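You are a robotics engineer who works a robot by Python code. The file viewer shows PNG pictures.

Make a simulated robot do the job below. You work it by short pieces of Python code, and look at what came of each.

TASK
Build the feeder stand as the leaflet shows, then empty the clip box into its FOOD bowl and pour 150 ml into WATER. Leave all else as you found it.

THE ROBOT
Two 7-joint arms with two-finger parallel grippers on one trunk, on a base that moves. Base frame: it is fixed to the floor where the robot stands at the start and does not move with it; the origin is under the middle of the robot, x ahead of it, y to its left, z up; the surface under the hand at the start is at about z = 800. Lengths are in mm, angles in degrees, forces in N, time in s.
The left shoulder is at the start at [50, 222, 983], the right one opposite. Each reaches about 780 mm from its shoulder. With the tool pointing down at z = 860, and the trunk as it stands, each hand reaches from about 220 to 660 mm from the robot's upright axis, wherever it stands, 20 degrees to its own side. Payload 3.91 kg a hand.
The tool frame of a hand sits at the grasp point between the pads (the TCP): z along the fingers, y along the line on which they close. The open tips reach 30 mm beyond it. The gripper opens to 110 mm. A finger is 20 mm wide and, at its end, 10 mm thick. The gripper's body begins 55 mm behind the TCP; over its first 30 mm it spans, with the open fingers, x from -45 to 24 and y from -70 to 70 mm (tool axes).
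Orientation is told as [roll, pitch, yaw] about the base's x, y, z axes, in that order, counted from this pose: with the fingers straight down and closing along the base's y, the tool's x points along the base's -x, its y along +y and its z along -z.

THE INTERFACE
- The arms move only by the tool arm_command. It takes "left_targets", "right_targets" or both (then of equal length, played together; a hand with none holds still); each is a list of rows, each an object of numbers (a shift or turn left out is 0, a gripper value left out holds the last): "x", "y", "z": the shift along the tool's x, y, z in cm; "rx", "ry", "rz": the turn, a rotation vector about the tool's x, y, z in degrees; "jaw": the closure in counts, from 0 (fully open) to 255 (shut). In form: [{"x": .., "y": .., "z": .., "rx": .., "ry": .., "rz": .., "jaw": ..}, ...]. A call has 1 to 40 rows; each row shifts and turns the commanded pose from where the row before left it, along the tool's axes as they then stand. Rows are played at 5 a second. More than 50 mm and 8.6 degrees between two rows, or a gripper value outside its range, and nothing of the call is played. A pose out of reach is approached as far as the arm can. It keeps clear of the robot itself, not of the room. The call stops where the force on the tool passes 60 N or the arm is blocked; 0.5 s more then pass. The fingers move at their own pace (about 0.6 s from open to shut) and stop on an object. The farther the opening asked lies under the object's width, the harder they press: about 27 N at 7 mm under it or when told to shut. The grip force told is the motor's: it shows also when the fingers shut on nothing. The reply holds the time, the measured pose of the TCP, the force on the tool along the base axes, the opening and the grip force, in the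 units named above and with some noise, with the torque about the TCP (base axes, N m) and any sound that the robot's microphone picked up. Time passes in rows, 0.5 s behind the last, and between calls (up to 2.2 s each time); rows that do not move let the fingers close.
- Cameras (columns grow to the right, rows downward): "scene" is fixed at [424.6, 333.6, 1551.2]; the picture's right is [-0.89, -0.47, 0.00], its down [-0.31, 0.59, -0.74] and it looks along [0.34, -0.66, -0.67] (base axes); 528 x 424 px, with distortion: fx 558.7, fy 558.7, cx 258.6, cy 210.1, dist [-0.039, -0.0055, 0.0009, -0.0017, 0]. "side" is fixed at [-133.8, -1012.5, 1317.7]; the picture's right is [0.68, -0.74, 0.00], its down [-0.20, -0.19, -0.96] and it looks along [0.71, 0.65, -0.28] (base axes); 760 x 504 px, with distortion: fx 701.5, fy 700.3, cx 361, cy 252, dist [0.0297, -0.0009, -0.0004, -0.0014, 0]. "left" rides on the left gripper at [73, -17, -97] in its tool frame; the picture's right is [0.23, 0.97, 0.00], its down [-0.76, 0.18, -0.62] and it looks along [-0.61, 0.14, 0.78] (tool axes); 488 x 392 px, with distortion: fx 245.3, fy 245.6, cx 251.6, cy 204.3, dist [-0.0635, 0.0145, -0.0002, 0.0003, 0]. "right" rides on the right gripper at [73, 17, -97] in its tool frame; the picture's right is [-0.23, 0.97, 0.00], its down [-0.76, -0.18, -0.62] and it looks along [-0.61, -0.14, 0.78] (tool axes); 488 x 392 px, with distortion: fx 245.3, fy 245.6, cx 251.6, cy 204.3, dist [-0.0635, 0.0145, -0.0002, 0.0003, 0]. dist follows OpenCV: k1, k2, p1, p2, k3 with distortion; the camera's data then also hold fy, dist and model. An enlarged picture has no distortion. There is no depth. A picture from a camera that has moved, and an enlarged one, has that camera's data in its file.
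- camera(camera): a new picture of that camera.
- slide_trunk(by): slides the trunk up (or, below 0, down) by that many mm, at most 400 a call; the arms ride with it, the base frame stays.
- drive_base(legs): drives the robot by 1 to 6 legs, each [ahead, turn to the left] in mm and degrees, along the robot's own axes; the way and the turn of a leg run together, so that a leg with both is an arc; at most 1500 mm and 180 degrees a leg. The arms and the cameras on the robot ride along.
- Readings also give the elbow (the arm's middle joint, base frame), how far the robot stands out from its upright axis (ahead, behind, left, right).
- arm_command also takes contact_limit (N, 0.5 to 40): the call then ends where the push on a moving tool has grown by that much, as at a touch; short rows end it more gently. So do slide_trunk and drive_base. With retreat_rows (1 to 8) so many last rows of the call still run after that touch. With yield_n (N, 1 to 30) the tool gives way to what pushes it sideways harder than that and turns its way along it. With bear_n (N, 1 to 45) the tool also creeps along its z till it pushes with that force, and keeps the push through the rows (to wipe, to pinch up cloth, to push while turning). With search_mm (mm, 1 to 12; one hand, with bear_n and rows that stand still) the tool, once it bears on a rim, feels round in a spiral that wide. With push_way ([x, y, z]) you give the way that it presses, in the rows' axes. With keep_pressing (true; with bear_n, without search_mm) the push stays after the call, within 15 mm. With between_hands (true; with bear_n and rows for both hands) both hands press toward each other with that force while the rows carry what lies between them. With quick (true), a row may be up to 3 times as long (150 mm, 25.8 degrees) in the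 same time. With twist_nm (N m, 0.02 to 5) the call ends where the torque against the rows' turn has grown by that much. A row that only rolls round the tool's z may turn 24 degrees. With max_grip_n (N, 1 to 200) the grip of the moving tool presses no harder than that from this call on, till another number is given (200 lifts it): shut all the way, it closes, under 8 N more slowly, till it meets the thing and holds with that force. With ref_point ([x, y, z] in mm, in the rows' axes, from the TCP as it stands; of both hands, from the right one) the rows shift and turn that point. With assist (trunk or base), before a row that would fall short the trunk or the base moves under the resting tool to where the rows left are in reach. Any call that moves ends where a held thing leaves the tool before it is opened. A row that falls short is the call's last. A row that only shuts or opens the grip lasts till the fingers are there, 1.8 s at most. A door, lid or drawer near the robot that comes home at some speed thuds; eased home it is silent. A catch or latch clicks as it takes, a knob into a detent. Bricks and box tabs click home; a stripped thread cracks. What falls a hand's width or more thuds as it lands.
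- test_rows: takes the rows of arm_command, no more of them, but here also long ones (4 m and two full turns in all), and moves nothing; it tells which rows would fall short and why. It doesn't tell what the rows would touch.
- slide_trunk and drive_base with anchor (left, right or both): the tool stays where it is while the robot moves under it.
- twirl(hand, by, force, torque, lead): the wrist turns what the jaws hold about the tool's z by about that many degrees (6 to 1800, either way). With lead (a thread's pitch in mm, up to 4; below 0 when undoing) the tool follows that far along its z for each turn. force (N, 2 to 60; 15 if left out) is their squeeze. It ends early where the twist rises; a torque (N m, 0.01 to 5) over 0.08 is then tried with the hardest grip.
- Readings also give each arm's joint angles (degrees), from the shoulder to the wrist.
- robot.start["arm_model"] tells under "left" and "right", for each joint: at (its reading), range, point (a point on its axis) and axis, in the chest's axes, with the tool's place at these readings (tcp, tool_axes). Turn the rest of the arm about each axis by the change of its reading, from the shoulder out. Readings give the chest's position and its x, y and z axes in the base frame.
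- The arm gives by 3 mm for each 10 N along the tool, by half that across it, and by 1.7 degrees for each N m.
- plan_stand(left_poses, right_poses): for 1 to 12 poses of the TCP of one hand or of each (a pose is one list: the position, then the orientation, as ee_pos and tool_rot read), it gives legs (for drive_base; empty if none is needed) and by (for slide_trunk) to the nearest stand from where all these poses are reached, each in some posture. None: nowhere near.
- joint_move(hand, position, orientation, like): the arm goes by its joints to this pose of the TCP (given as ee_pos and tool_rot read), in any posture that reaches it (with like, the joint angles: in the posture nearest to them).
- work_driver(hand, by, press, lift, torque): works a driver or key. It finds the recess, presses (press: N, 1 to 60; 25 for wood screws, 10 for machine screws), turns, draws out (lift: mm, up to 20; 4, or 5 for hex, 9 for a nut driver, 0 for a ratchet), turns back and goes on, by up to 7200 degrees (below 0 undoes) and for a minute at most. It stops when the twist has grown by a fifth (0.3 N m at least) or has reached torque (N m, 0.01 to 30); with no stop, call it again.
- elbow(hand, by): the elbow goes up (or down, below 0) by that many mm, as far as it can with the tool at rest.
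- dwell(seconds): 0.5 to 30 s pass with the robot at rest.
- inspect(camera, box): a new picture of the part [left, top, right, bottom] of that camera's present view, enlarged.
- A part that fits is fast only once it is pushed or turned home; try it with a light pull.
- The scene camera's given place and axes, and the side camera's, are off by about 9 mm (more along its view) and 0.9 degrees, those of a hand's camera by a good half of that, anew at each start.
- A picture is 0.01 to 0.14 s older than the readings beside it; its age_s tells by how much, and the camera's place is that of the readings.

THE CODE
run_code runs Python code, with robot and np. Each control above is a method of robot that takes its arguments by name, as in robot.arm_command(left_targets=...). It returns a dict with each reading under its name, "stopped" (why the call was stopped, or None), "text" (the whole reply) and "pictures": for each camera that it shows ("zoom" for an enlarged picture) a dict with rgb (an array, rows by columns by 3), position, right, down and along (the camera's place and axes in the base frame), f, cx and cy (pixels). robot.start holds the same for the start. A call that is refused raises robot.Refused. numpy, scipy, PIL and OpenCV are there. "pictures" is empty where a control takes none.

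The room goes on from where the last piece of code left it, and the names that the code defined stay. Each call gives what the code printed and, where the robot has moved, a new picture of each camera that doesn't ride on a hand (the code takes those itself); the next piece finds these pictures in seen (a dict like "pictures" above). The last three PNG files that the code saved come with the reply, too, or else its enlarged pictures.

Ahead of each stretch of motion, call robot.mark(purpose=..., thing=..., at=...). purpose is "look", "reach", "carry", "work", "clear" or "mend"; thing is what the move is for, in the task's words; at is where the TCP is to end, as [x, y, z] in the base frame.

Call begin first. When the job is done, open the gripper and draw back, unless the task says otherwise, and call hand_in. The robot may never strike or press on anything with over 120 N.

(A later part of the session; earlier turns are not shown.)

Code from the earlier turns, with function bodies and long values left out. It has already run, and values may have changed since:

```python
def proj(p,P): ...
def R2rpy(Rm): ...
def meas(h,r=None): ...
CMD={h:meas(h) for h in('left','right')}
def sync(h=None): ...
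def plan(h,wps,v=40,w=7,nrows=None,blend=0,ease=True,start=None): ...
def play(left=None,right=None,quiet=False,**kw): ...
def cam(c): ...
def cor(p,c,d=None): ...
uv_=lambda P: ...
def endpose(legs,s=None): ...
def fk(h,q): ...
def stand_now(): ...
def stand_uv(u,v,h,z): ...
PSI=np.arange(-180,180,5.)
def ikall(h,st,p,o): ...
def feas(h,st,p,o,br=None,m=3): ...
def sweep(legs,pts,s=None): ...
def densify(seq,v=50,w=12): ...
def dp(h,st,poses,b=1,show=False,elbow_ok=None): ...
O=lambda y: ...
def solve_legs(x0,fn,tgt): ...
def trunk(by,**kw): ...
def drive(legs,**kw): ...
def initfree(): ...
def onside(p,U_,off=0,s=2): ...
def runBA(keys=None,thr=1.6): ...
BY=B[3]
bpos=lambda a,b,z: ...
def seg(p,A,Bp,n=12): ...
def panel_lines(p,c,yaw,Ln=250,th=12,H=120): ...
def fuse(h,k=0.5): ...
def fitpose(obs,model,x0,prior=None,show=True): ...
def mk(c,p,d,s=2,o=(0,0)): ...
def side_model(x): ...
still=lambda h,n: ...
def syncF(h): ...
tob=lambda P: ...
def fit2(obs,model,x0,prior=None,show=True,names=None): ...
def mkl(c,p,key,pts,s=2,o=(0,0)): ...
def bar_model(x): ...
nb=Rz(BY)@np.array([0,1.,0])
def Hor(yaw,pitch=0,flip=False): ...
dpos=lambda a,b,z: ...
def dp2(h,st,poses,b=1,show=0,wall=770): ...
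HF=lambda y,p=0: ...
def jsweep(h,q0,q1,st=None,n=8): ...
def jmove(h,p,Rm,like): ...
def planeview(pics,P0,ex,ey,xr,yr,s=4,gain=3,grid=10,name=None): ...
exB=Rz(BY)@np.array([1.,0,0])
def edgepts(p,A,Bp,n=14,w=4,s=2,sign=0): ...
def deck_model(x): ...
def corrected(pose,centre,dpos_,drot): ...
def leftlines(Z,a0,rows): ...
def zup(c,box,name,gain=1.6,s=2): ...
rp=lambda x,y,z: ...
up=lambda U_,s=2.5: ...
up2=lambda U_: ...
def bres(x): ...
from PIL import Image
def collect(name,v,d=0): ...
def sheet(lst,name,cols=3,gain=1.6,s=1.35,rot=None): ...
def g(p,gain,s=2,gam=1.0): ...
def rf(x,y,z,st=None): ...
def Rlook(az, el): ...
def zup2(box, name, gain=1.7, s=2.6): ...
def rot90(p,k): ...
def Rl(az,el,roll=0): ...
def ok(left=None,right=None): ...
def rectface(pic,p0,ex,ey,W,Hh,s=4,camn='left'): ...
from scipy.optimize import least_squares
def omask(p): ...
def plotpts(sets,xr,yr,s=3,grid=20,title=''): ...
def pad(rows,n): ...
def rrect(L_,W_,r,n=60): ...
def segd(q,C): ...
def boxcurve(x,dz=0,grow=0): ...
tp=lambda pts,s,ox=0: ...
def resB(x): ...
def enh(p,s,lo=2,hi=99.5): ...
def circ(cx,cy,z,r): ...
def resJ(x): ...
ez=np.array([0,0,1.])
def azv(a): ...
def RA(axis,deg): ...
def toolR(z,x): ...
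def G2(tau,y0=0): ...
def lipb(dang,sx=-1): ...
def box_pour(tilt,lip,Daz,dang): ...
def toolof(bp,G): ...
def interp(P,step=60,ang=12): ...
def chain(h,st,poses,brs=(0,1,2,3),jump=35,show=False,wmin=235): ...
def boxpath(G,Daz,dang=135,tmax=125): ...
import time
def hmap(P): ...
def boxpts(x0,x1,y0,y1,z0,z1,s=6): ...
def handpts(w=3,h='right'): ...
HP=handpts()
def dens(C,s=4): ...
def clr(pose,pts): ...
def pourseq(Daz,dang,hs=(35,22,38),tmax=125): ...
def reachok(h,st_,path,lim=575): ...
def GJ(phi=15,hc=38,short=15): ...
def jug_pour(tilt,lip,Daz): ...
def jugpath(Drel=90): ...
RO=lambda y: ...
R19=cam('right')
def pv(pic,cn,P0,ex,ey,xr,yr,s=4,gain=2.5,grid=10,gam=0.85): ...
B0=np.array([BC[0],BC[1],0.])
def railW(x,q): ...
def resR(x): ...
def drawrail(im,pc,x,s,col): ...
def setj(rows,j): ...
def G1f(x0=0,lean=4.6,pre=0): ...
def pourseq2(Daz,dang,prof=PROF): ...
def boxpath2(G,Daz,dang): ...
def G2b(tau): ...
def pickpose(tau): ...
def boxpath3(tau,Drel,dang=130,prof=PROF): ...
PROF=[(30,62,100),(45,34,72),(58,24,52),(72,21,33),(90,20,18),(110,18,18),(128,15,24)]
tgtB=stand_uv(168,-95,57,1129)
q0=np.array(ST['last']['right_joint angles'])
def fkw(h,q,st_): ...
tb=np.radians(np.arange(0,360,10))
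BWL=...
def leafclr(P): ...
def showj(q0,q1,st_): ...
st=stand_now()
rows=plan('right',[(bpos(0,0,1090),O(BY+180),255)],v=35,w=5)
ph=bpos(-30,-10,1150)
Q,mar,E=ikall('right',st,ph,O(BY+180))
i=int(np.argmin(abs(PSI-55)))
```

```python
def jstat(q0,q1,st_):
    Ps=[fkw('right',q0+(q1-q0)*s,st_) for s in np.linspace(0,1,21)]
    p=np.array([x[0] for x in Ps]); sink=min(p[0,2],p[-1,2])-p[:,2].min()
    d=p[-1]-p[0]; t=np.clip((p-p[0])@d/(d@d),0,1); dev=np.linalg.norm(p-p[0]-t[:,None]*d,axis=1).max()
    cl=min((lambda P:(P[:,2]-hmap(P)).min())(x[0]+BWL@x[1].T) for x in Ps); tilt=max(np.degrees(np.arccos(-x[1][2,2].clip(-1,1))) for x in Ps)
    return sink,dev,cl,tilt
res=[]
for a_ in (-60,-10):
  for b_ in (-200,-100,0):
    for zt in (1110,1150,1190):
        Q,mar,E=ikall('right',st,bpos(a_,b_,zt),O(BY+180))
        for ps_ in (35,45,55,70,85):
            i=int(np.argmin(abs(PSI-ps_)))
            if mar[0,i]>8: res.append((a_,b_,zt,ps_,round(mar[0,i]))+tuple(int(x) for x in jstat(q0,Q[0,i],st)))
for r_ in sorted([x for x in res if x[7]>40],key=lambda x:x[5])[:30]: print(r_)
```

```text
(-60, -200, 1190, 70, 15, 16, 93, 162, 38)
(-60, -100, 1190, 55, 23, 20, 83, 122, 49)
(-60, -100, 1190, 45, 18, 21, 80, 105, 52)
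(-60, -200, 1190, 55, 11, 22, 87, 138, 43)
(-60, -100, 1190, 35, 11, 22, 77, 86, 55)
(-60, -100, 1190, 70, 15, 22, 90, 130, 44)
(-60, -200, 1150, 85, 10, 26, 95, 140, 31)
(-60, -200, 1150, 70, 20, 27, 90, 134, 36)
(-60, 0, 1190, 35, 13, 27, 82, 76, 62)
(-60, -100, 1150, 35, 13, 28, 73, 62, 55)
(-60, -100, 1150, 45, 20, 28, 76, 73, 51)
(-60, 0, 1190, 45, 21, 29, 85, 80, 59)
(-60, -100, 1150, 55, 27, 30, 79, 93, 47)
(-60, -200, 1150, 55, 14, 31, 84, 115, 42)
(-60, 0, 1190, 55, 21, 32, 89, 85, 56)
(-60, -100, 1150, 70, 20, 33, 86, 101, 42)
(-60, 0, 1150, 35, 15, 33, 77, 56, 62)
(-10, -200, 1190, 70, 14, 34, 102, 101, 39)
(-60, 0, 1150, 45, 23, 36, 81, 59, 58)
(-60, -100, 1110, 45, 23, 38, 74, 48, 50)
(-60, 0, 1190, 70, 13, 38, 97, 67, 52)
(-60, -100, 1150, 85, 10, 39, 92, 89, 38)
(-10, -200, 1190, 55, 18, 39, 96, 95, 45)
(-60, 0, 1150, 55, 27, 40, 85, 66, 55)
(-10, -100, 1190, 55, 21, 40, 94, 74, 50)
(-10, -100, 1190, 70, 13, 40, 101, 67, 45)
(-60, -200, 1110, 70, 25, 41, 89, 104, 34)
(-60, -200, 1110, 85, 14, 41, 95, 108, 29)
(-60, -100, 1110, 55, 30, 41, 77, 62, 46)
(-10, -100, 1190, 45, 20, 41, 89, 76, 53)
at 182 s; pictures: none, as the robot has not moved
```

```python
ph=bpos(-60,-100,1160)
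Q,mar,E=ikall('right',st,ph,O(BY+180)); i=int(np.argmin(abs(PSI-60))); print(np.round(Q[0,i]),mar[0,i],np.round(jstat(q0,Q[0,i],st)))
Zd0=robot.inspect(camera='scene',box=[130,270,500,424])['pictures']['zoom']
robot.mark(purpose='carry',thing='double bowl',at=ph.tolist())
r=jmove('right',ph,RO(BY+180),Q[0,i].tolist())
R20=cam('right'); Image.fromarray(np.hstack([g(R19,1.4,2),g(R20,1.4,2)])).save('a.png')
Image.fromarray(pv(Zd0,'scene',B0+[0,0,908],-nb,exB,(-185,185),(-120,120),s=4.5,gain=2.3,grid=10)).save('b.png')
```

```text
[ 139.   27. -107.  101.  134.  -91. -110.] 24.346949225468038 [ 28.  83. 103.  46.]
Traceback (most recent call last):
  File "code152", line 5, in <module>
    r=jmove('right',ph,RO(BY+180),Q[0,i].tolist())
  File "code70", line 5, in jmove
    r=robot.joint_move(hand=h,position=[float(a) for a in p],orientation=[float(a) for a in R2rpy(asR(Rm))],like=[float(a) for a in like]); ST['last']=r; sync(); brief(r,[h]); return r
Refused: it found no way there; nothing moved
at 182 s; pictures: scene, side, 367_zoom.png
```

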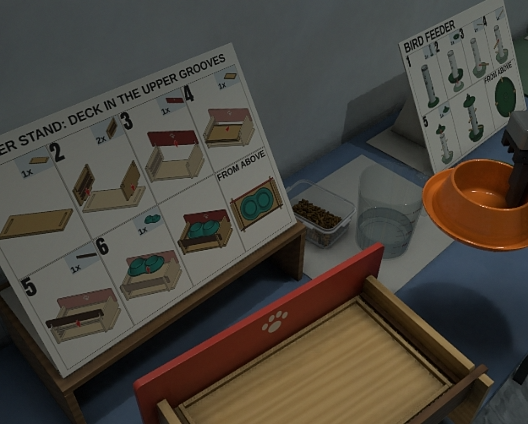

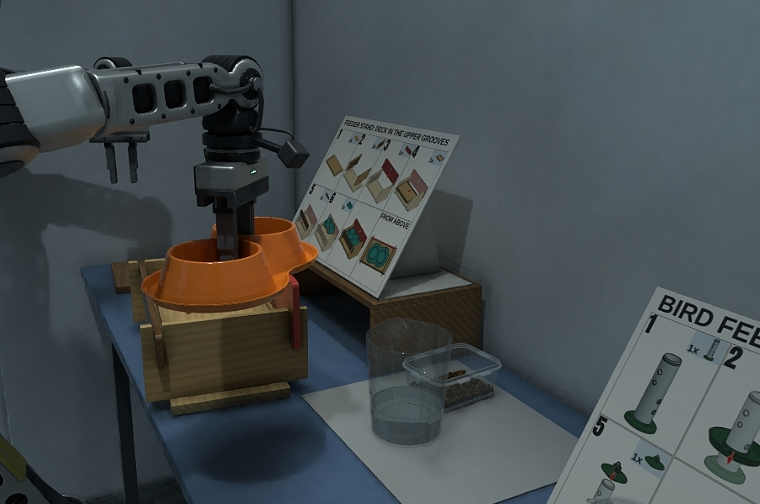

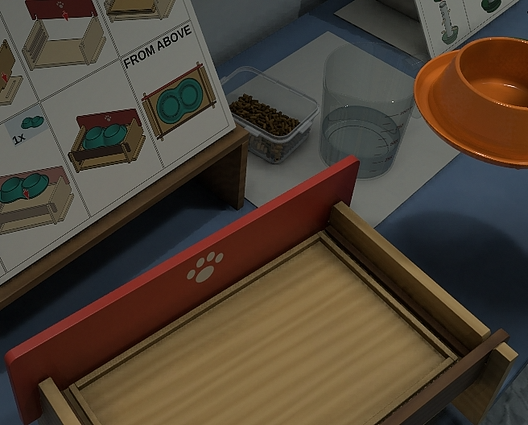

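```python
Image.fromarray(pv(Zd0,'scene',B0+[0,0,908],-nb,exB,(-185,185),(-120,120),s=4.5,gain=2.3,grid=10)).save('b.png')
ph=bpos(-60,-190,1180)
Q,mar,E=ikall('right',st,ph,O(BY+180)); i=int(np.argmin(abs(PSI-70))); print(np.round(Q[0,i]),mar[0,i],np.round(jstat(q0,Q[0,i],st)),R2rpy(RO(BY+180)))
robot.mark(purpose='carry',thing='double bowl',at=ph.tolist())
try:
    r=jmove('right',ph,RO(BY+180),Q[0,i].tolist())
except robot.Refused as e: print('refused',e)
```

```text
[ 143.   42. -109.  105.  132.  -99. -118.] 16.28965705982769 [ 19.  92. 152.  38.] [  0.    0.  153.2]
refused it found no way there; nothing moved
at 182 s; pictures: scene, side, b.png
```

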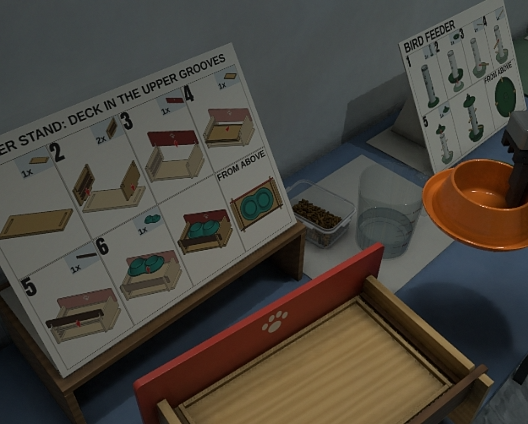

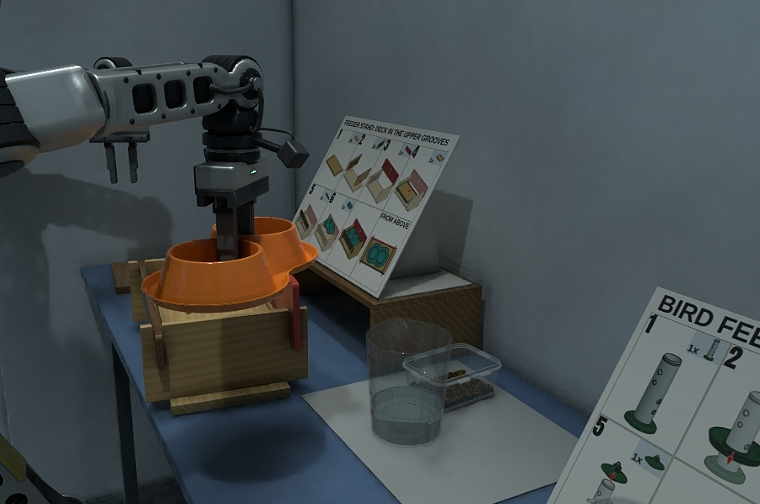

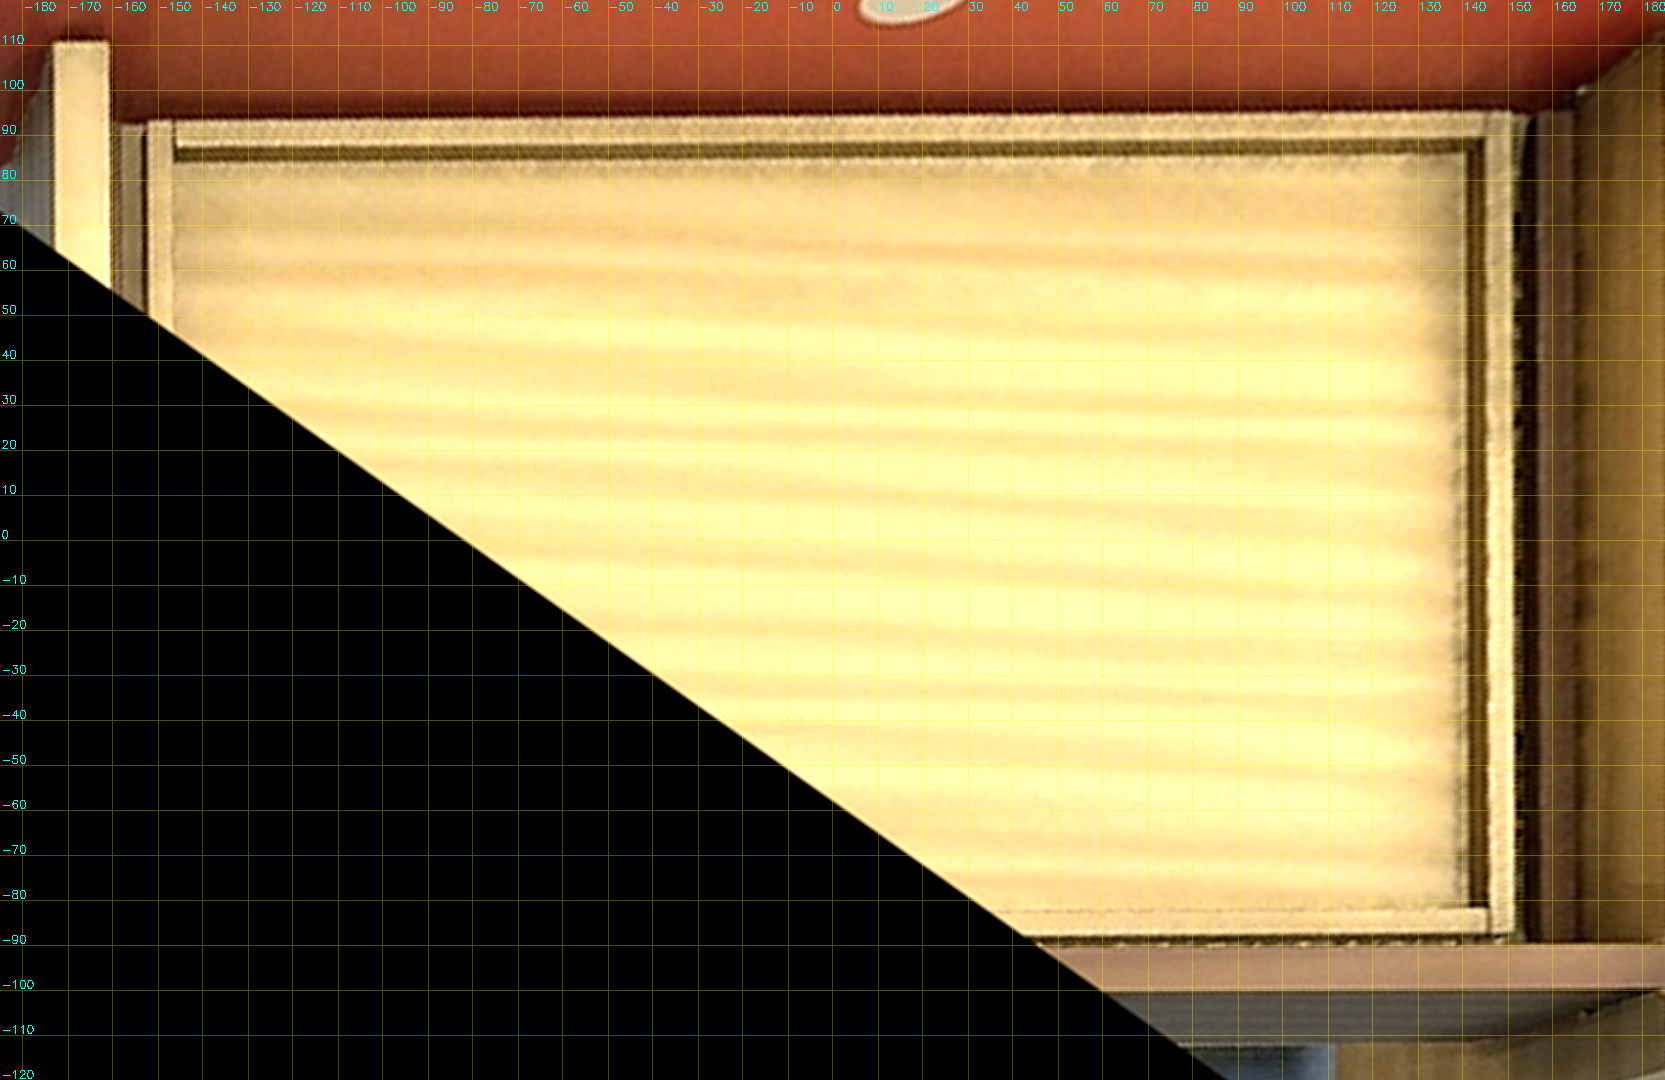

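```python
t0=time.time(); res=[]
tau=46; pk=pickpose(tau); pick=interp([pk,(pk[0]+[0,0,130],pk[1])],step=70); G=G2b(tau)
pours={D_:interp([toolof(b,G) for b in pourseq2(BY+D_,130,PROF)],step=90,ang=19) for D_ in (180,190,200)}
for u in (145,160,175):
  for v in (-130,-105,-80,-55):
    for h in (58,64,70,76):
        st_=stand_uv(u,v,h,1129)
        bowlp=interp([(rf(400,-330,1100,st_),RO(st_[2]+145)),(bpos(0,0,1075),RO(BY+180)),(bpos(3,0,948),RO(BY+180))],step=80)
        sb=chain('right',st_,bowlp,brs=(2,))[0]
        sp=chain('right',st_,pick,brs=(0,))[0] if reachok('right',st_,pick,568) else -99
        best=max((chain('right',stand_uv(u,v,h,cz),p_,brs=(0,))[0],D_,cz) for D_,p_ in pours.items() for cz in (1129,))
        res.append((round(min(sb*1.5,sp,best[0])),round(sb),round(sp),round(best[0]),best[1:],u,v,h))
res.sort(reverse=True); print(time.time()-t0)
for r_ in res[:20]: print(r_)
```

```text
7.251041650772095
(12, 14, 22, 12, (200, 1129), 145, -55, 58)
(12, 11, 25, 12, (200, 1129), 175, -105, 64)
(11, 16, 24, 11, (200, 1129), 160, -80, 64)
(11, 12, 20, 11, (200, 1129), 160, -55, 58)
(11, 10, 24, 11, (200, 1129), 145, -80, 58)
(11, 10, 22, 11, (200, 1129), 160, -130, 64)
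(11, 9, 23, 11, (200, 1129), 160, -80, 58)
(11, 8, 23, 11, (200, 1129), 175, -130, 64)
(10, 14, 23, 10, (200, 1129), 175, -80, 64)
(10, 14, 20, 10, (200, 1129), 145, -105, 64)
(10, 13, 22, 10, (200, 1129), 160, -105, 64)
(10, 11, 23, 10, (190, 1129), 145, -130, 64)
(10, 7, 27, 13, (200, 1129), 145, -105, 58)
(9, 18, 21, 9, (200, 1129), 175, -105, 70)
(9, 17, 24, 9, (200, 1129), 160, -130, 70)
(9, 17, 20, 9, (200, 1129), 145, -80, 64)
(9, 16, 20, 9, (190, 1129), 145, -55, 64)
(9, 14, 22, 9, (190, 1129), 160, -55, 64)
(9, 8, 23, 9, (200, 1129), 175, -80, 58)
(9, 8, 16, 9, (190, 1129), 175, -55, 70)
at 182 s; pictures: none, as the robot has not moved
```

```python
tgtB=stand_uv(165,-92,63,1129)
legs=solve_legs([115,-280,-20,-33],lambda x:[[0,x[0]],[x[1],-26],[0,x[3]]],tgtB); print(legs,endpose(legs),np.round(tgtB,1))
robot.mark(purpose='carry',thing='double bowl',at=rf(400,-330,1100,tgtB).tolist())
r=drive(legs)
st=stand_now(); H=st[2]; print(uv_(meas('right')[0]))
```

```text
[[0.0, 122.7], [-278.0, -26.0], [0.0, -28.2]] [ 125.4 -141.2   43.8] [ 125.5 -141.2   43.8 1129. ]
t 190.7 stopped: None base [126.6, -139.4, 45.2] chest z 1129.2
  left [89.1, 344.2, 1090.6] [-0.4, -0.1, 120.4] F [-0.1, 1.4, 0.7] T [0.01, -0.03, 0.01] w 28.5 0.0 
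     q [130.6, 82.5, -101.9, 117.1, -71.8, 112.3, -66.9] elb [-167.5, 290.8, 1164.9]
  right [640.1, -89.9, 1099.8] [0.2, -0.1, -169.9] F [0.3, -1.2, -0.5] T [0.01, 0.01, 0.04] w 39.5 26.8 
     q [-32.9, 120.7, 47.4, 102.1, 116.9, -94.2, -111.7] elb [566.6, -365.2, 1263.1]
   stops so far : 1
  stand uv [165.4 -90. ] 64.4 stands out [474.0, 293.0, 577.0, 543.0]
[ 634.   125.7 1099.8]
at 191 s; pictures: scene, side
```

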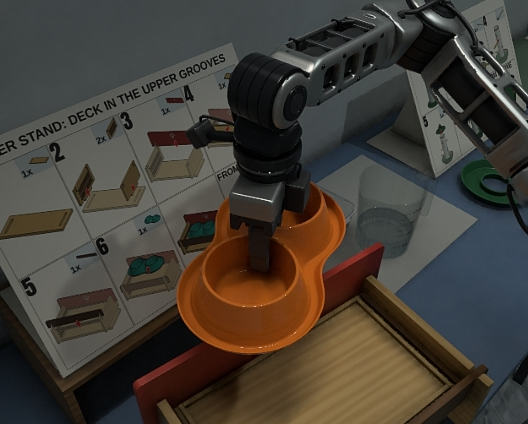

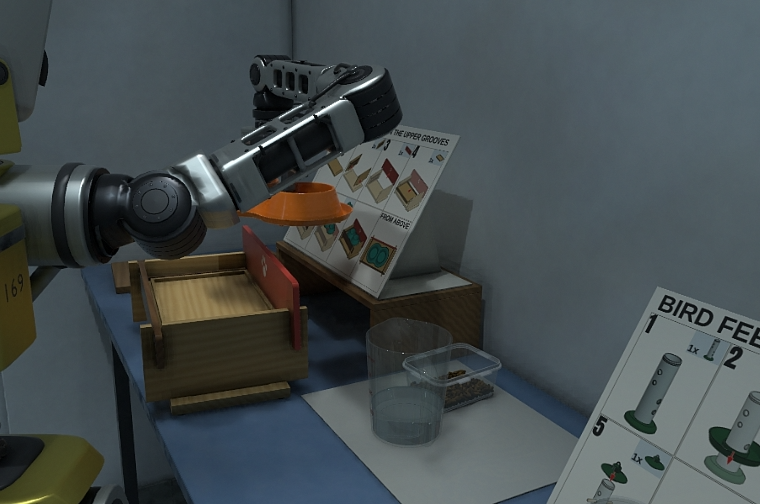

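```python
yD=BY+180.35
w=[(bpos(0,0.5,1066),O(yD),255),(bpos(2.5,0.5,984),O(yD),255)]
rows=plan('right',w,v=24,w=5,blend=0); print(len(rows))
print([int(clr((p,R_),BWL)) for p,R_,j in rows]); print(np.round([np.r_[tob(p)[0][:2],p[2],R2rpy(R_)[2]] for p,R_,j in rows[-7:]]))
if ok(right=rows):
    robot.mark(purpose='carry',thing='double bowl',at=w[-1][0].tolist())
    r=play(right=rows); print(tob(meas('right')[0]))
    Zd1=robot.inspect(camera='scene',box=[150,240,480,424])['pictures']['zoom']; Zd2=robot.inspect(camera='side',box=[125,215,325,350])['pictures']['zoom']
    Image.fromarray(g(Zd1,2.2,2.8)).save('a.png'); Image.fromarray(g(Zd2,2.2,2)).save('b.png')
```

```text
13
[58, 53, 49, 45, 41, 36, 32, 68, 52, 30, 8, -8, -15]
[[  21.   -0. 1072.  160.]
 [   6.    0. 1068.  155.]
 [   0.    1. 1052.  154.]
 [   1.    0. 1029.  154.]
 [   2.    0. 1007.  154.]
 [   2.    0.  991.  154.]
 [   2.    0.  984.  154.]]
every row is in reach
t 193.6 stopped: None base [126.6, -139.4, 45.2] chest z 1129.2
  right [536.6, -32.7, 982.8] [-0.1, 0.0, 153.6] F [0.4, 0.1, -0.8] T [-0.01, -0.01, -0.01] w 39.5 26.5 
     q [-41.0, 134.2, 40.3, 121.8, 113.6, -66.0, -52.0] elb [571.3, -295.7, 1282.8]
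   right joints allow a turn about the tool's z of : [230.0, -120.0]
   stops so far : 1
[[  4.3   1.4 165.4]]
at 194 s; pictures: scene, side, a.png, b.png
```

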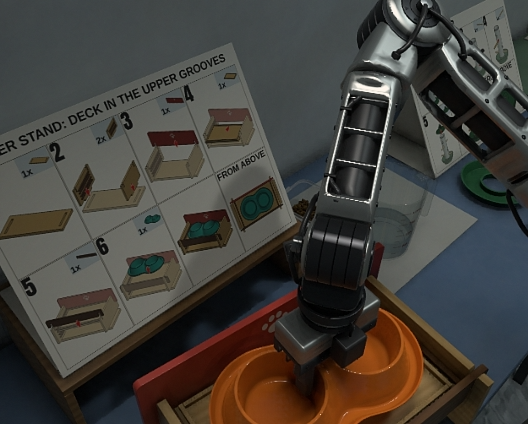

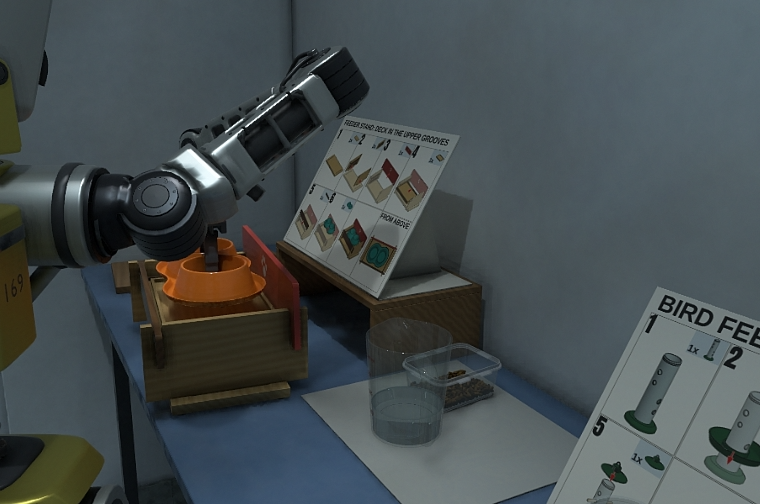

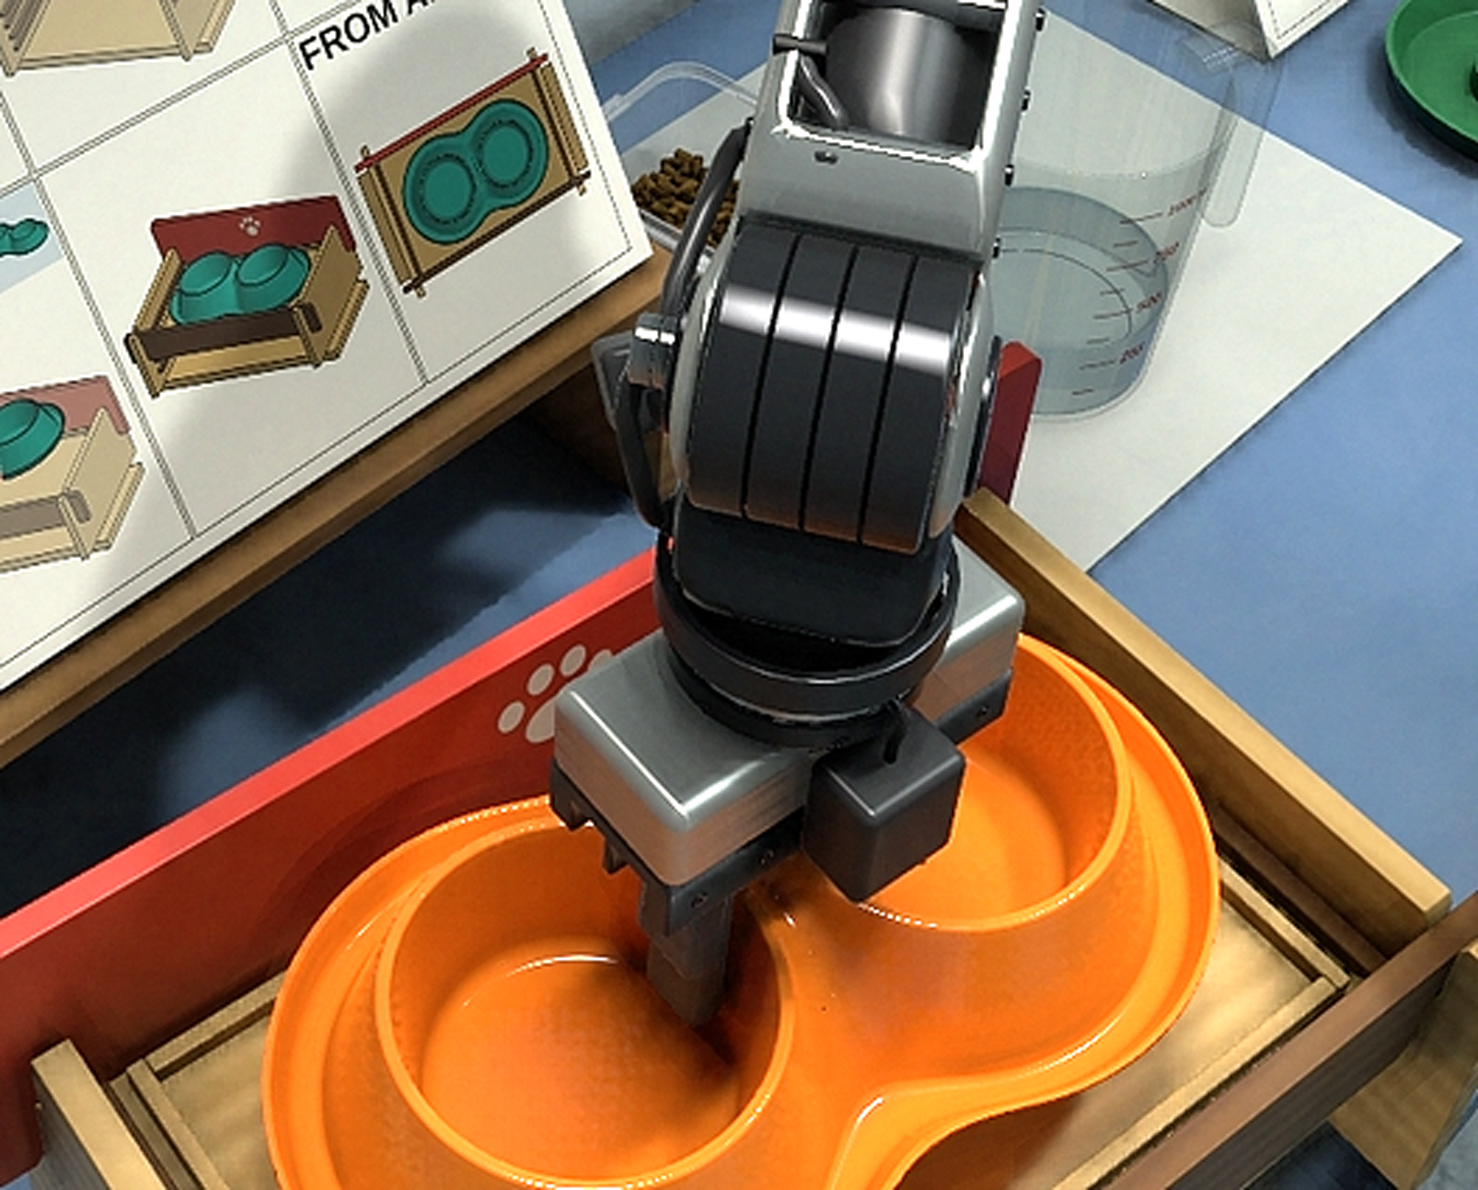

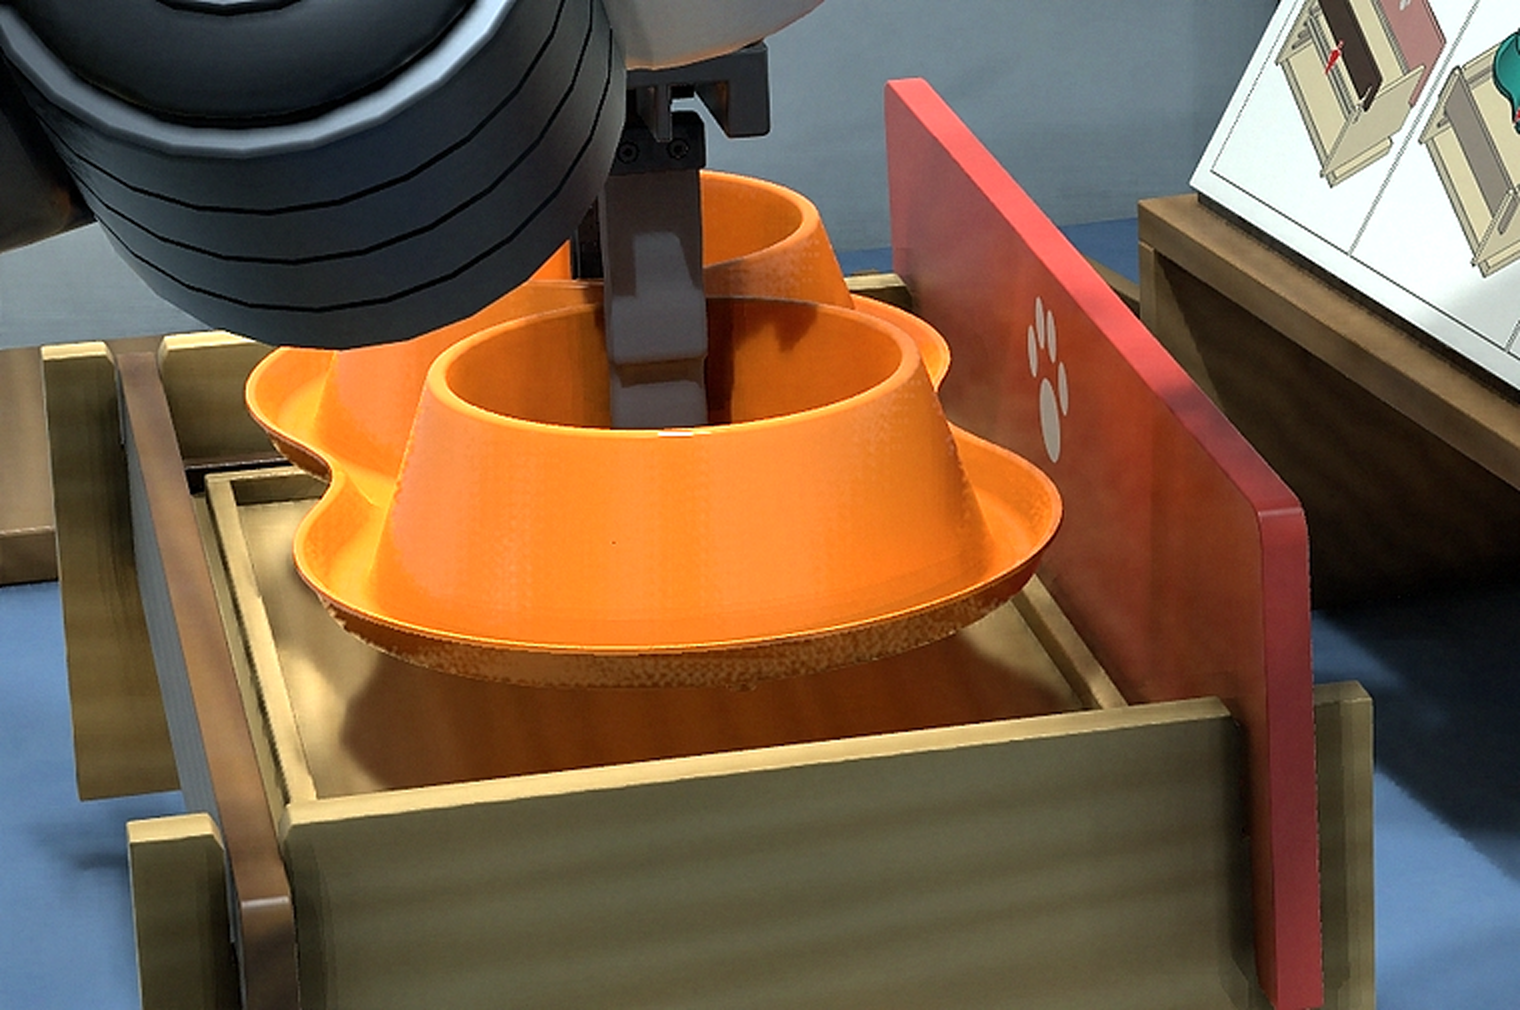

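```python
def lipfit(obs,z,x0=(4,1,0)):
    def curve(x):
        R_=RA(ez,x[2]); out=[]
        for s_ in (1,-1):
            t=np.radians(np.linspace(-25,205,60)); P=np.stack([84.5*np.cos(t),s_*(60.5+84.5*np.sin(t)),0*t],1)@R_.T
            out.append(bpos(x[0],x[1],z)+P@np.stack([exB,nb,ez]))
        return out
    def res(x):
        o=[]; C=curve(x)
        for pc,pts in obs:
            cc=[proj(pc,c_) for c_ in C]; sc=np.linalg.norm(C[0][0]-pc['position'])/pc['f']
            o+=[min((segd(q,c2) for c2 in cc),key=abs)*sc for q in pts]
        return np.array(o)
    s=least_squares(res,x0); return s.x,s.fun
o1=(cor(Zd1,'scene'),tp([(262,1080),(280,985),(340,885),(430,822),(520,799),(1100,678),(1180,765),(1221,880),(1200,985),(1130,1060),(272,1160)],2.8))
o2=(cor(Zd2,'side'),tp([(294,548),(1062,510),(246,392),(950,358),(660,655),(430,633),(930,615)],2))
print(lipfit([o1],949.3)); print(lipfit([o1,o2],949.3))
```

```text
(array([3.1, 1.1, 0.5]), array([-0.7, -0.6,  0.7,  0.7, -0.8,  1.2,  1.3,  0.1, -0.4,  0.5, -0.5]))
(array([2.7, 1.7, 0.5]), array([-1.1, -0.7,  0.9,  1.1,  1. ,  0.6,  0.8, -0.1, -0.3,  1. , -1.1,  0.2,  1.5, -0.2, -0.7,  1.9,  3.5,  1.1]))
at 194 s; pictures: none, as the robot has not moved
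```

```python
sync('right'); p0,R0=CMD['right']; p1=p0-0.8*nb-0.3*exB
rows=[(np.r_[p1[:2],z],R0,255) for z in np.linspace(p0[2]-4,944,9)]
robot.mark(purpose='carry',thing='double bowl',at=np.r_[p1[:2],948.5].tolist())
r=play(right=rows,contact_limit=5)
print(tob(meas('right')[0]))
Zd1=robot.inspect(camera='scene',box=[150,260,480,424])['pictures']['zoom']; Zd2=robot.inspect(camera='side',box=[125,225,325,360])['pictures']['zoom']
Image.fromarray(g(Zd1,2.2,2.8)).save('a.png'); Image.fromarray(g(Zd2,2.2,2)).save('b.png')
```

```text
t 195.9 stopped: None base [126.6, -139.4, 45.2] chest z 1129.2
  right [534.6, -33.1, 943.5] [0.0, 0.0, 153.6] F [-0.4, -0.3, -0.8] T [-0.02, -0.02, 0.01] w 39.5 26.8 
     q [-45.8, 135.5, 37.7, 122.8, 108.3, -60.3, -49.2] elb [581.7, -287.1, 1271.0]
   right joints allow a turn about the tool's z of : [220.0, -120.0]
   stops so far : 1
[[  2.7   0.1 126.1]]
at 196 s; pictures: scene, side, a.png, b.png
```

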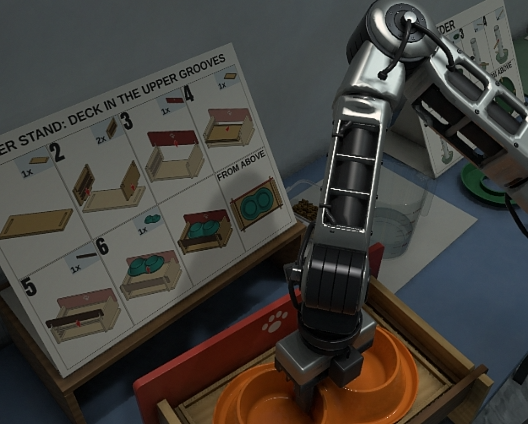

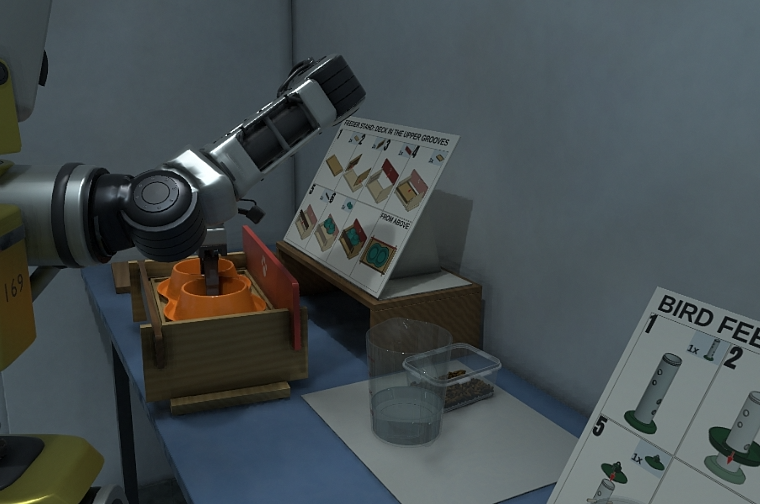

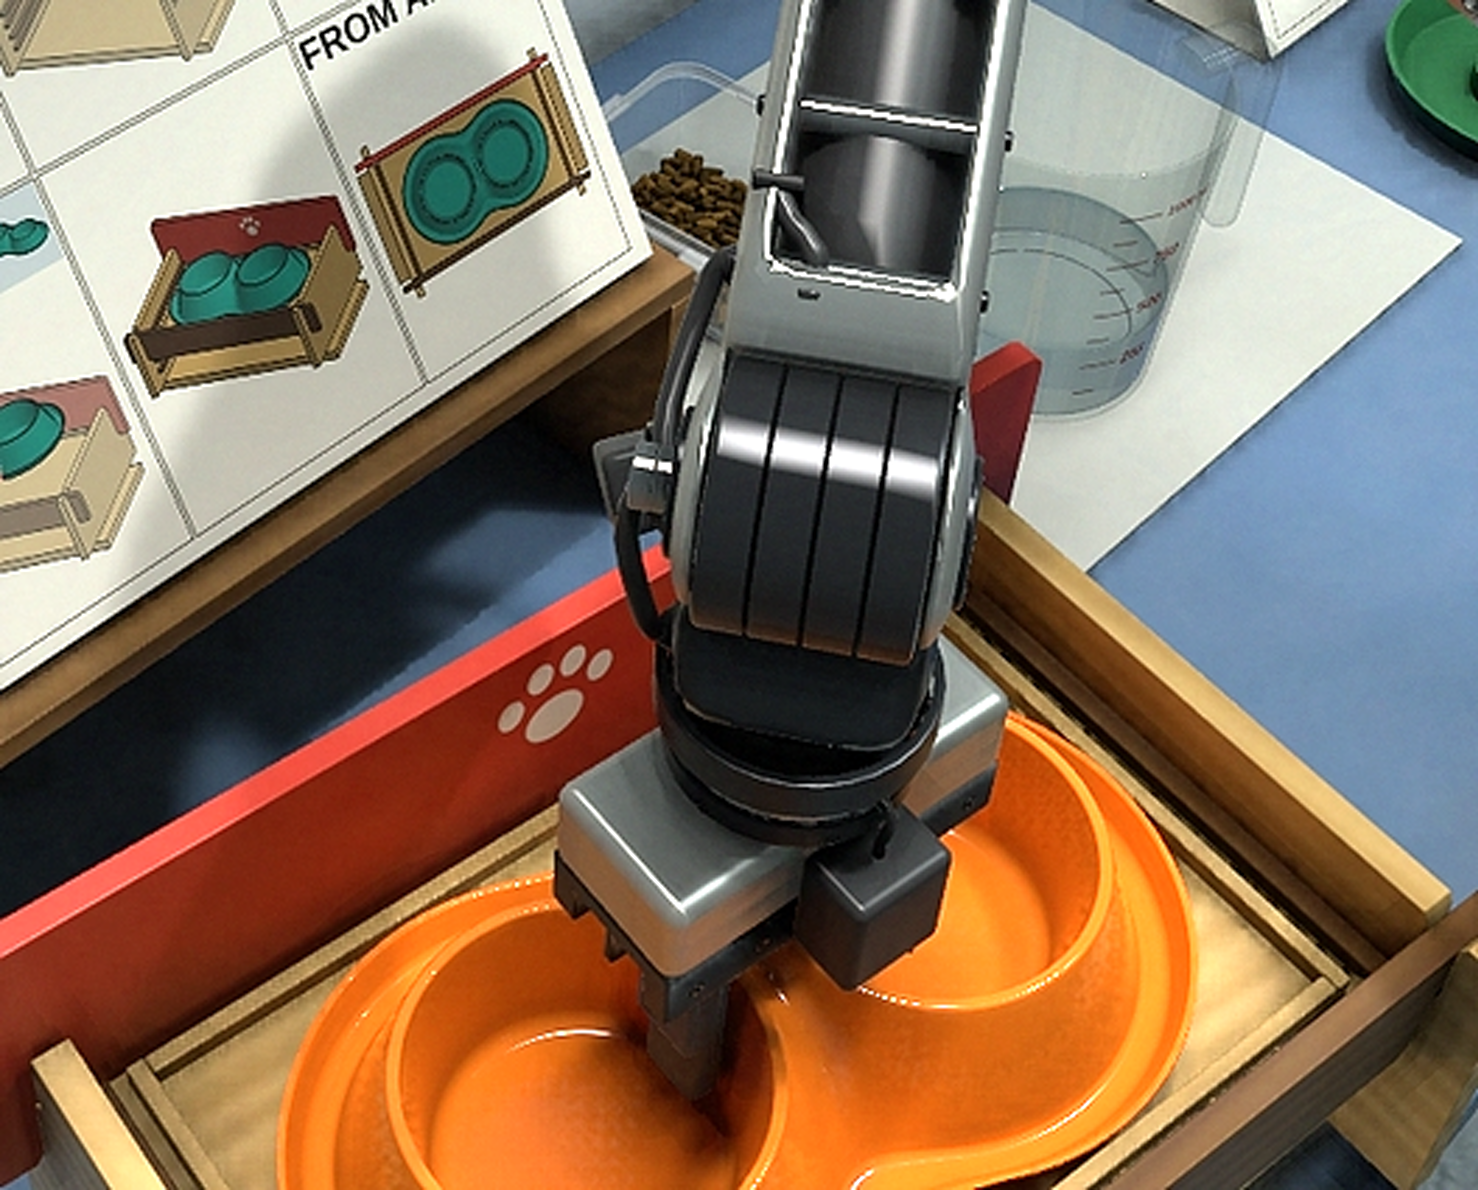

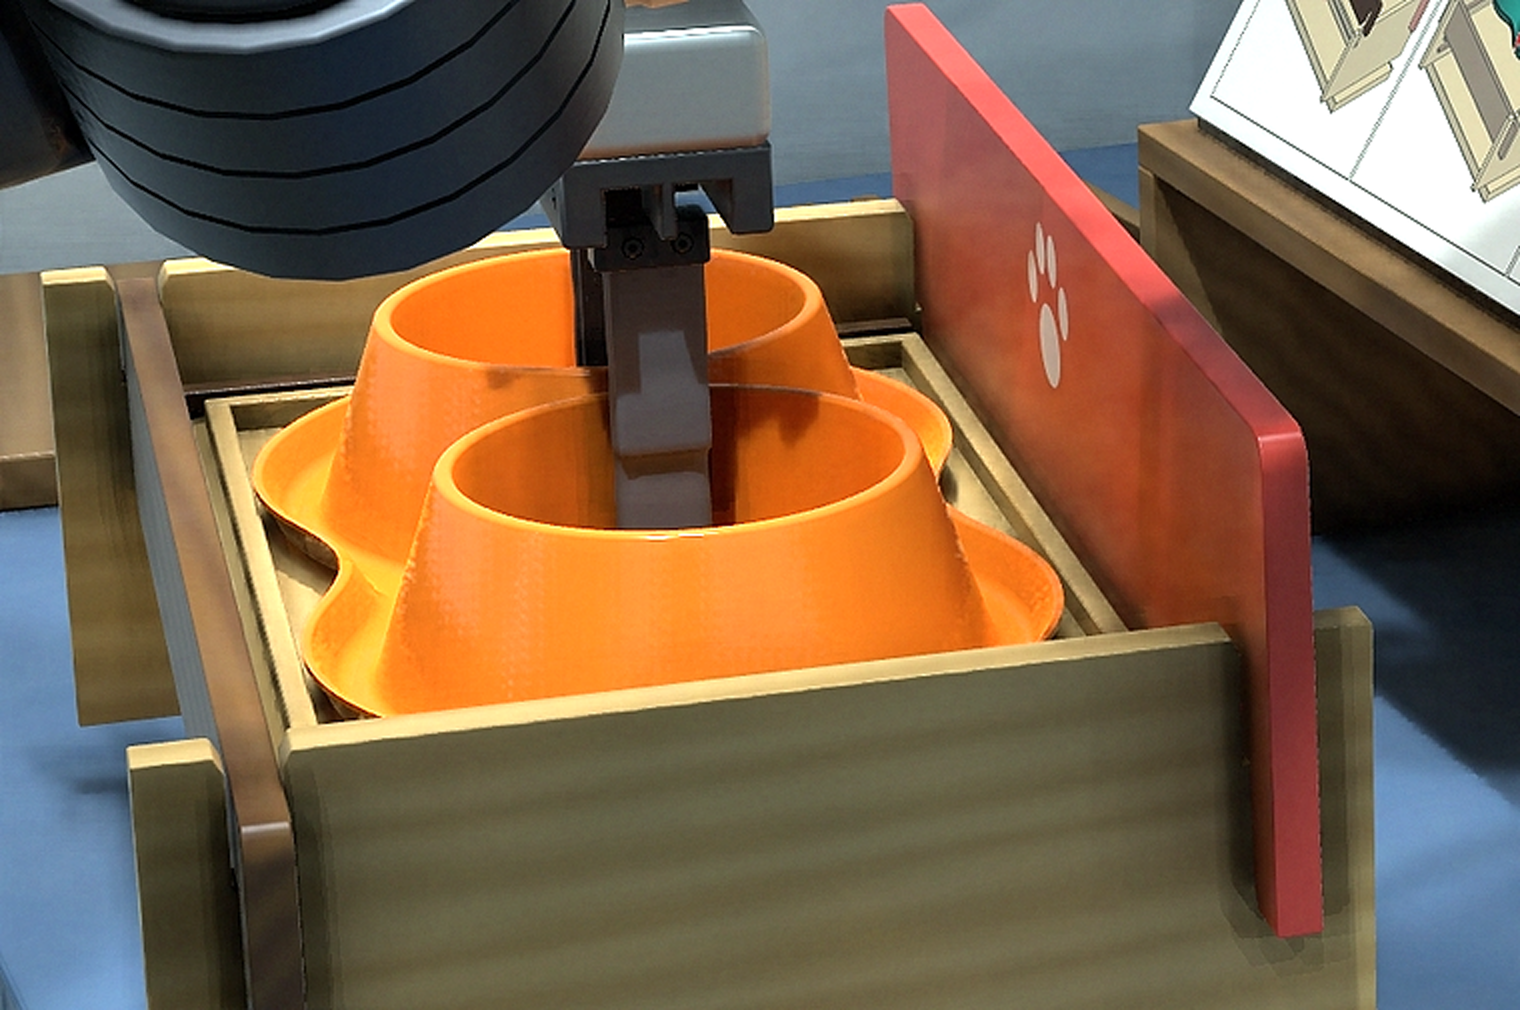

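```python
p0,R0=CMD['right']
rows=[(p0+[0,0,-dz],R0,255) for dz in (2,4,6,8,10)]
r=play(right=rows,contact_limit=4); print(tob(meas('right')[0]))
Zd2=robot.inspect(camera='side',box=[125,225,325,360])['pictures']['zoom']; Image.fromarray(g(Zd2,2.2,2)).save('b.png')
```

```text
resync right err 9.6 0.1
t 196.9 stopped: stopped in row 2 (right hand): the force on the tool changed by as much as was asked; the commanded pose now lies on the row's line, as far along as the tool got base [126.6, -139.4, 45.2] chest z 1129.2
  right [534.6, -32.7, 943.5] [0.0, 0.0, 153.6] F [0.1, 0.3, 1.7] T [-0.09, 0.08, 0.04] w 39.5 26.3 
     q [-45.9, 135.6, 37.7, 122.7, 108.3, -60.3, -49.2] elb [578.6, -282.5, 1272.2]
   right joints allow a turn about the tool's z of : [220.0, -120.0]
   stops so far : 1
   stopped in row 2 (right hand) : the force on the tool changed by as much as was asked; the commanded pose now lies on the row's line, as far along as the tool got
[[  2.5   0.5 126.1]]
at 197 s; pictures: scene, side, b.png
```

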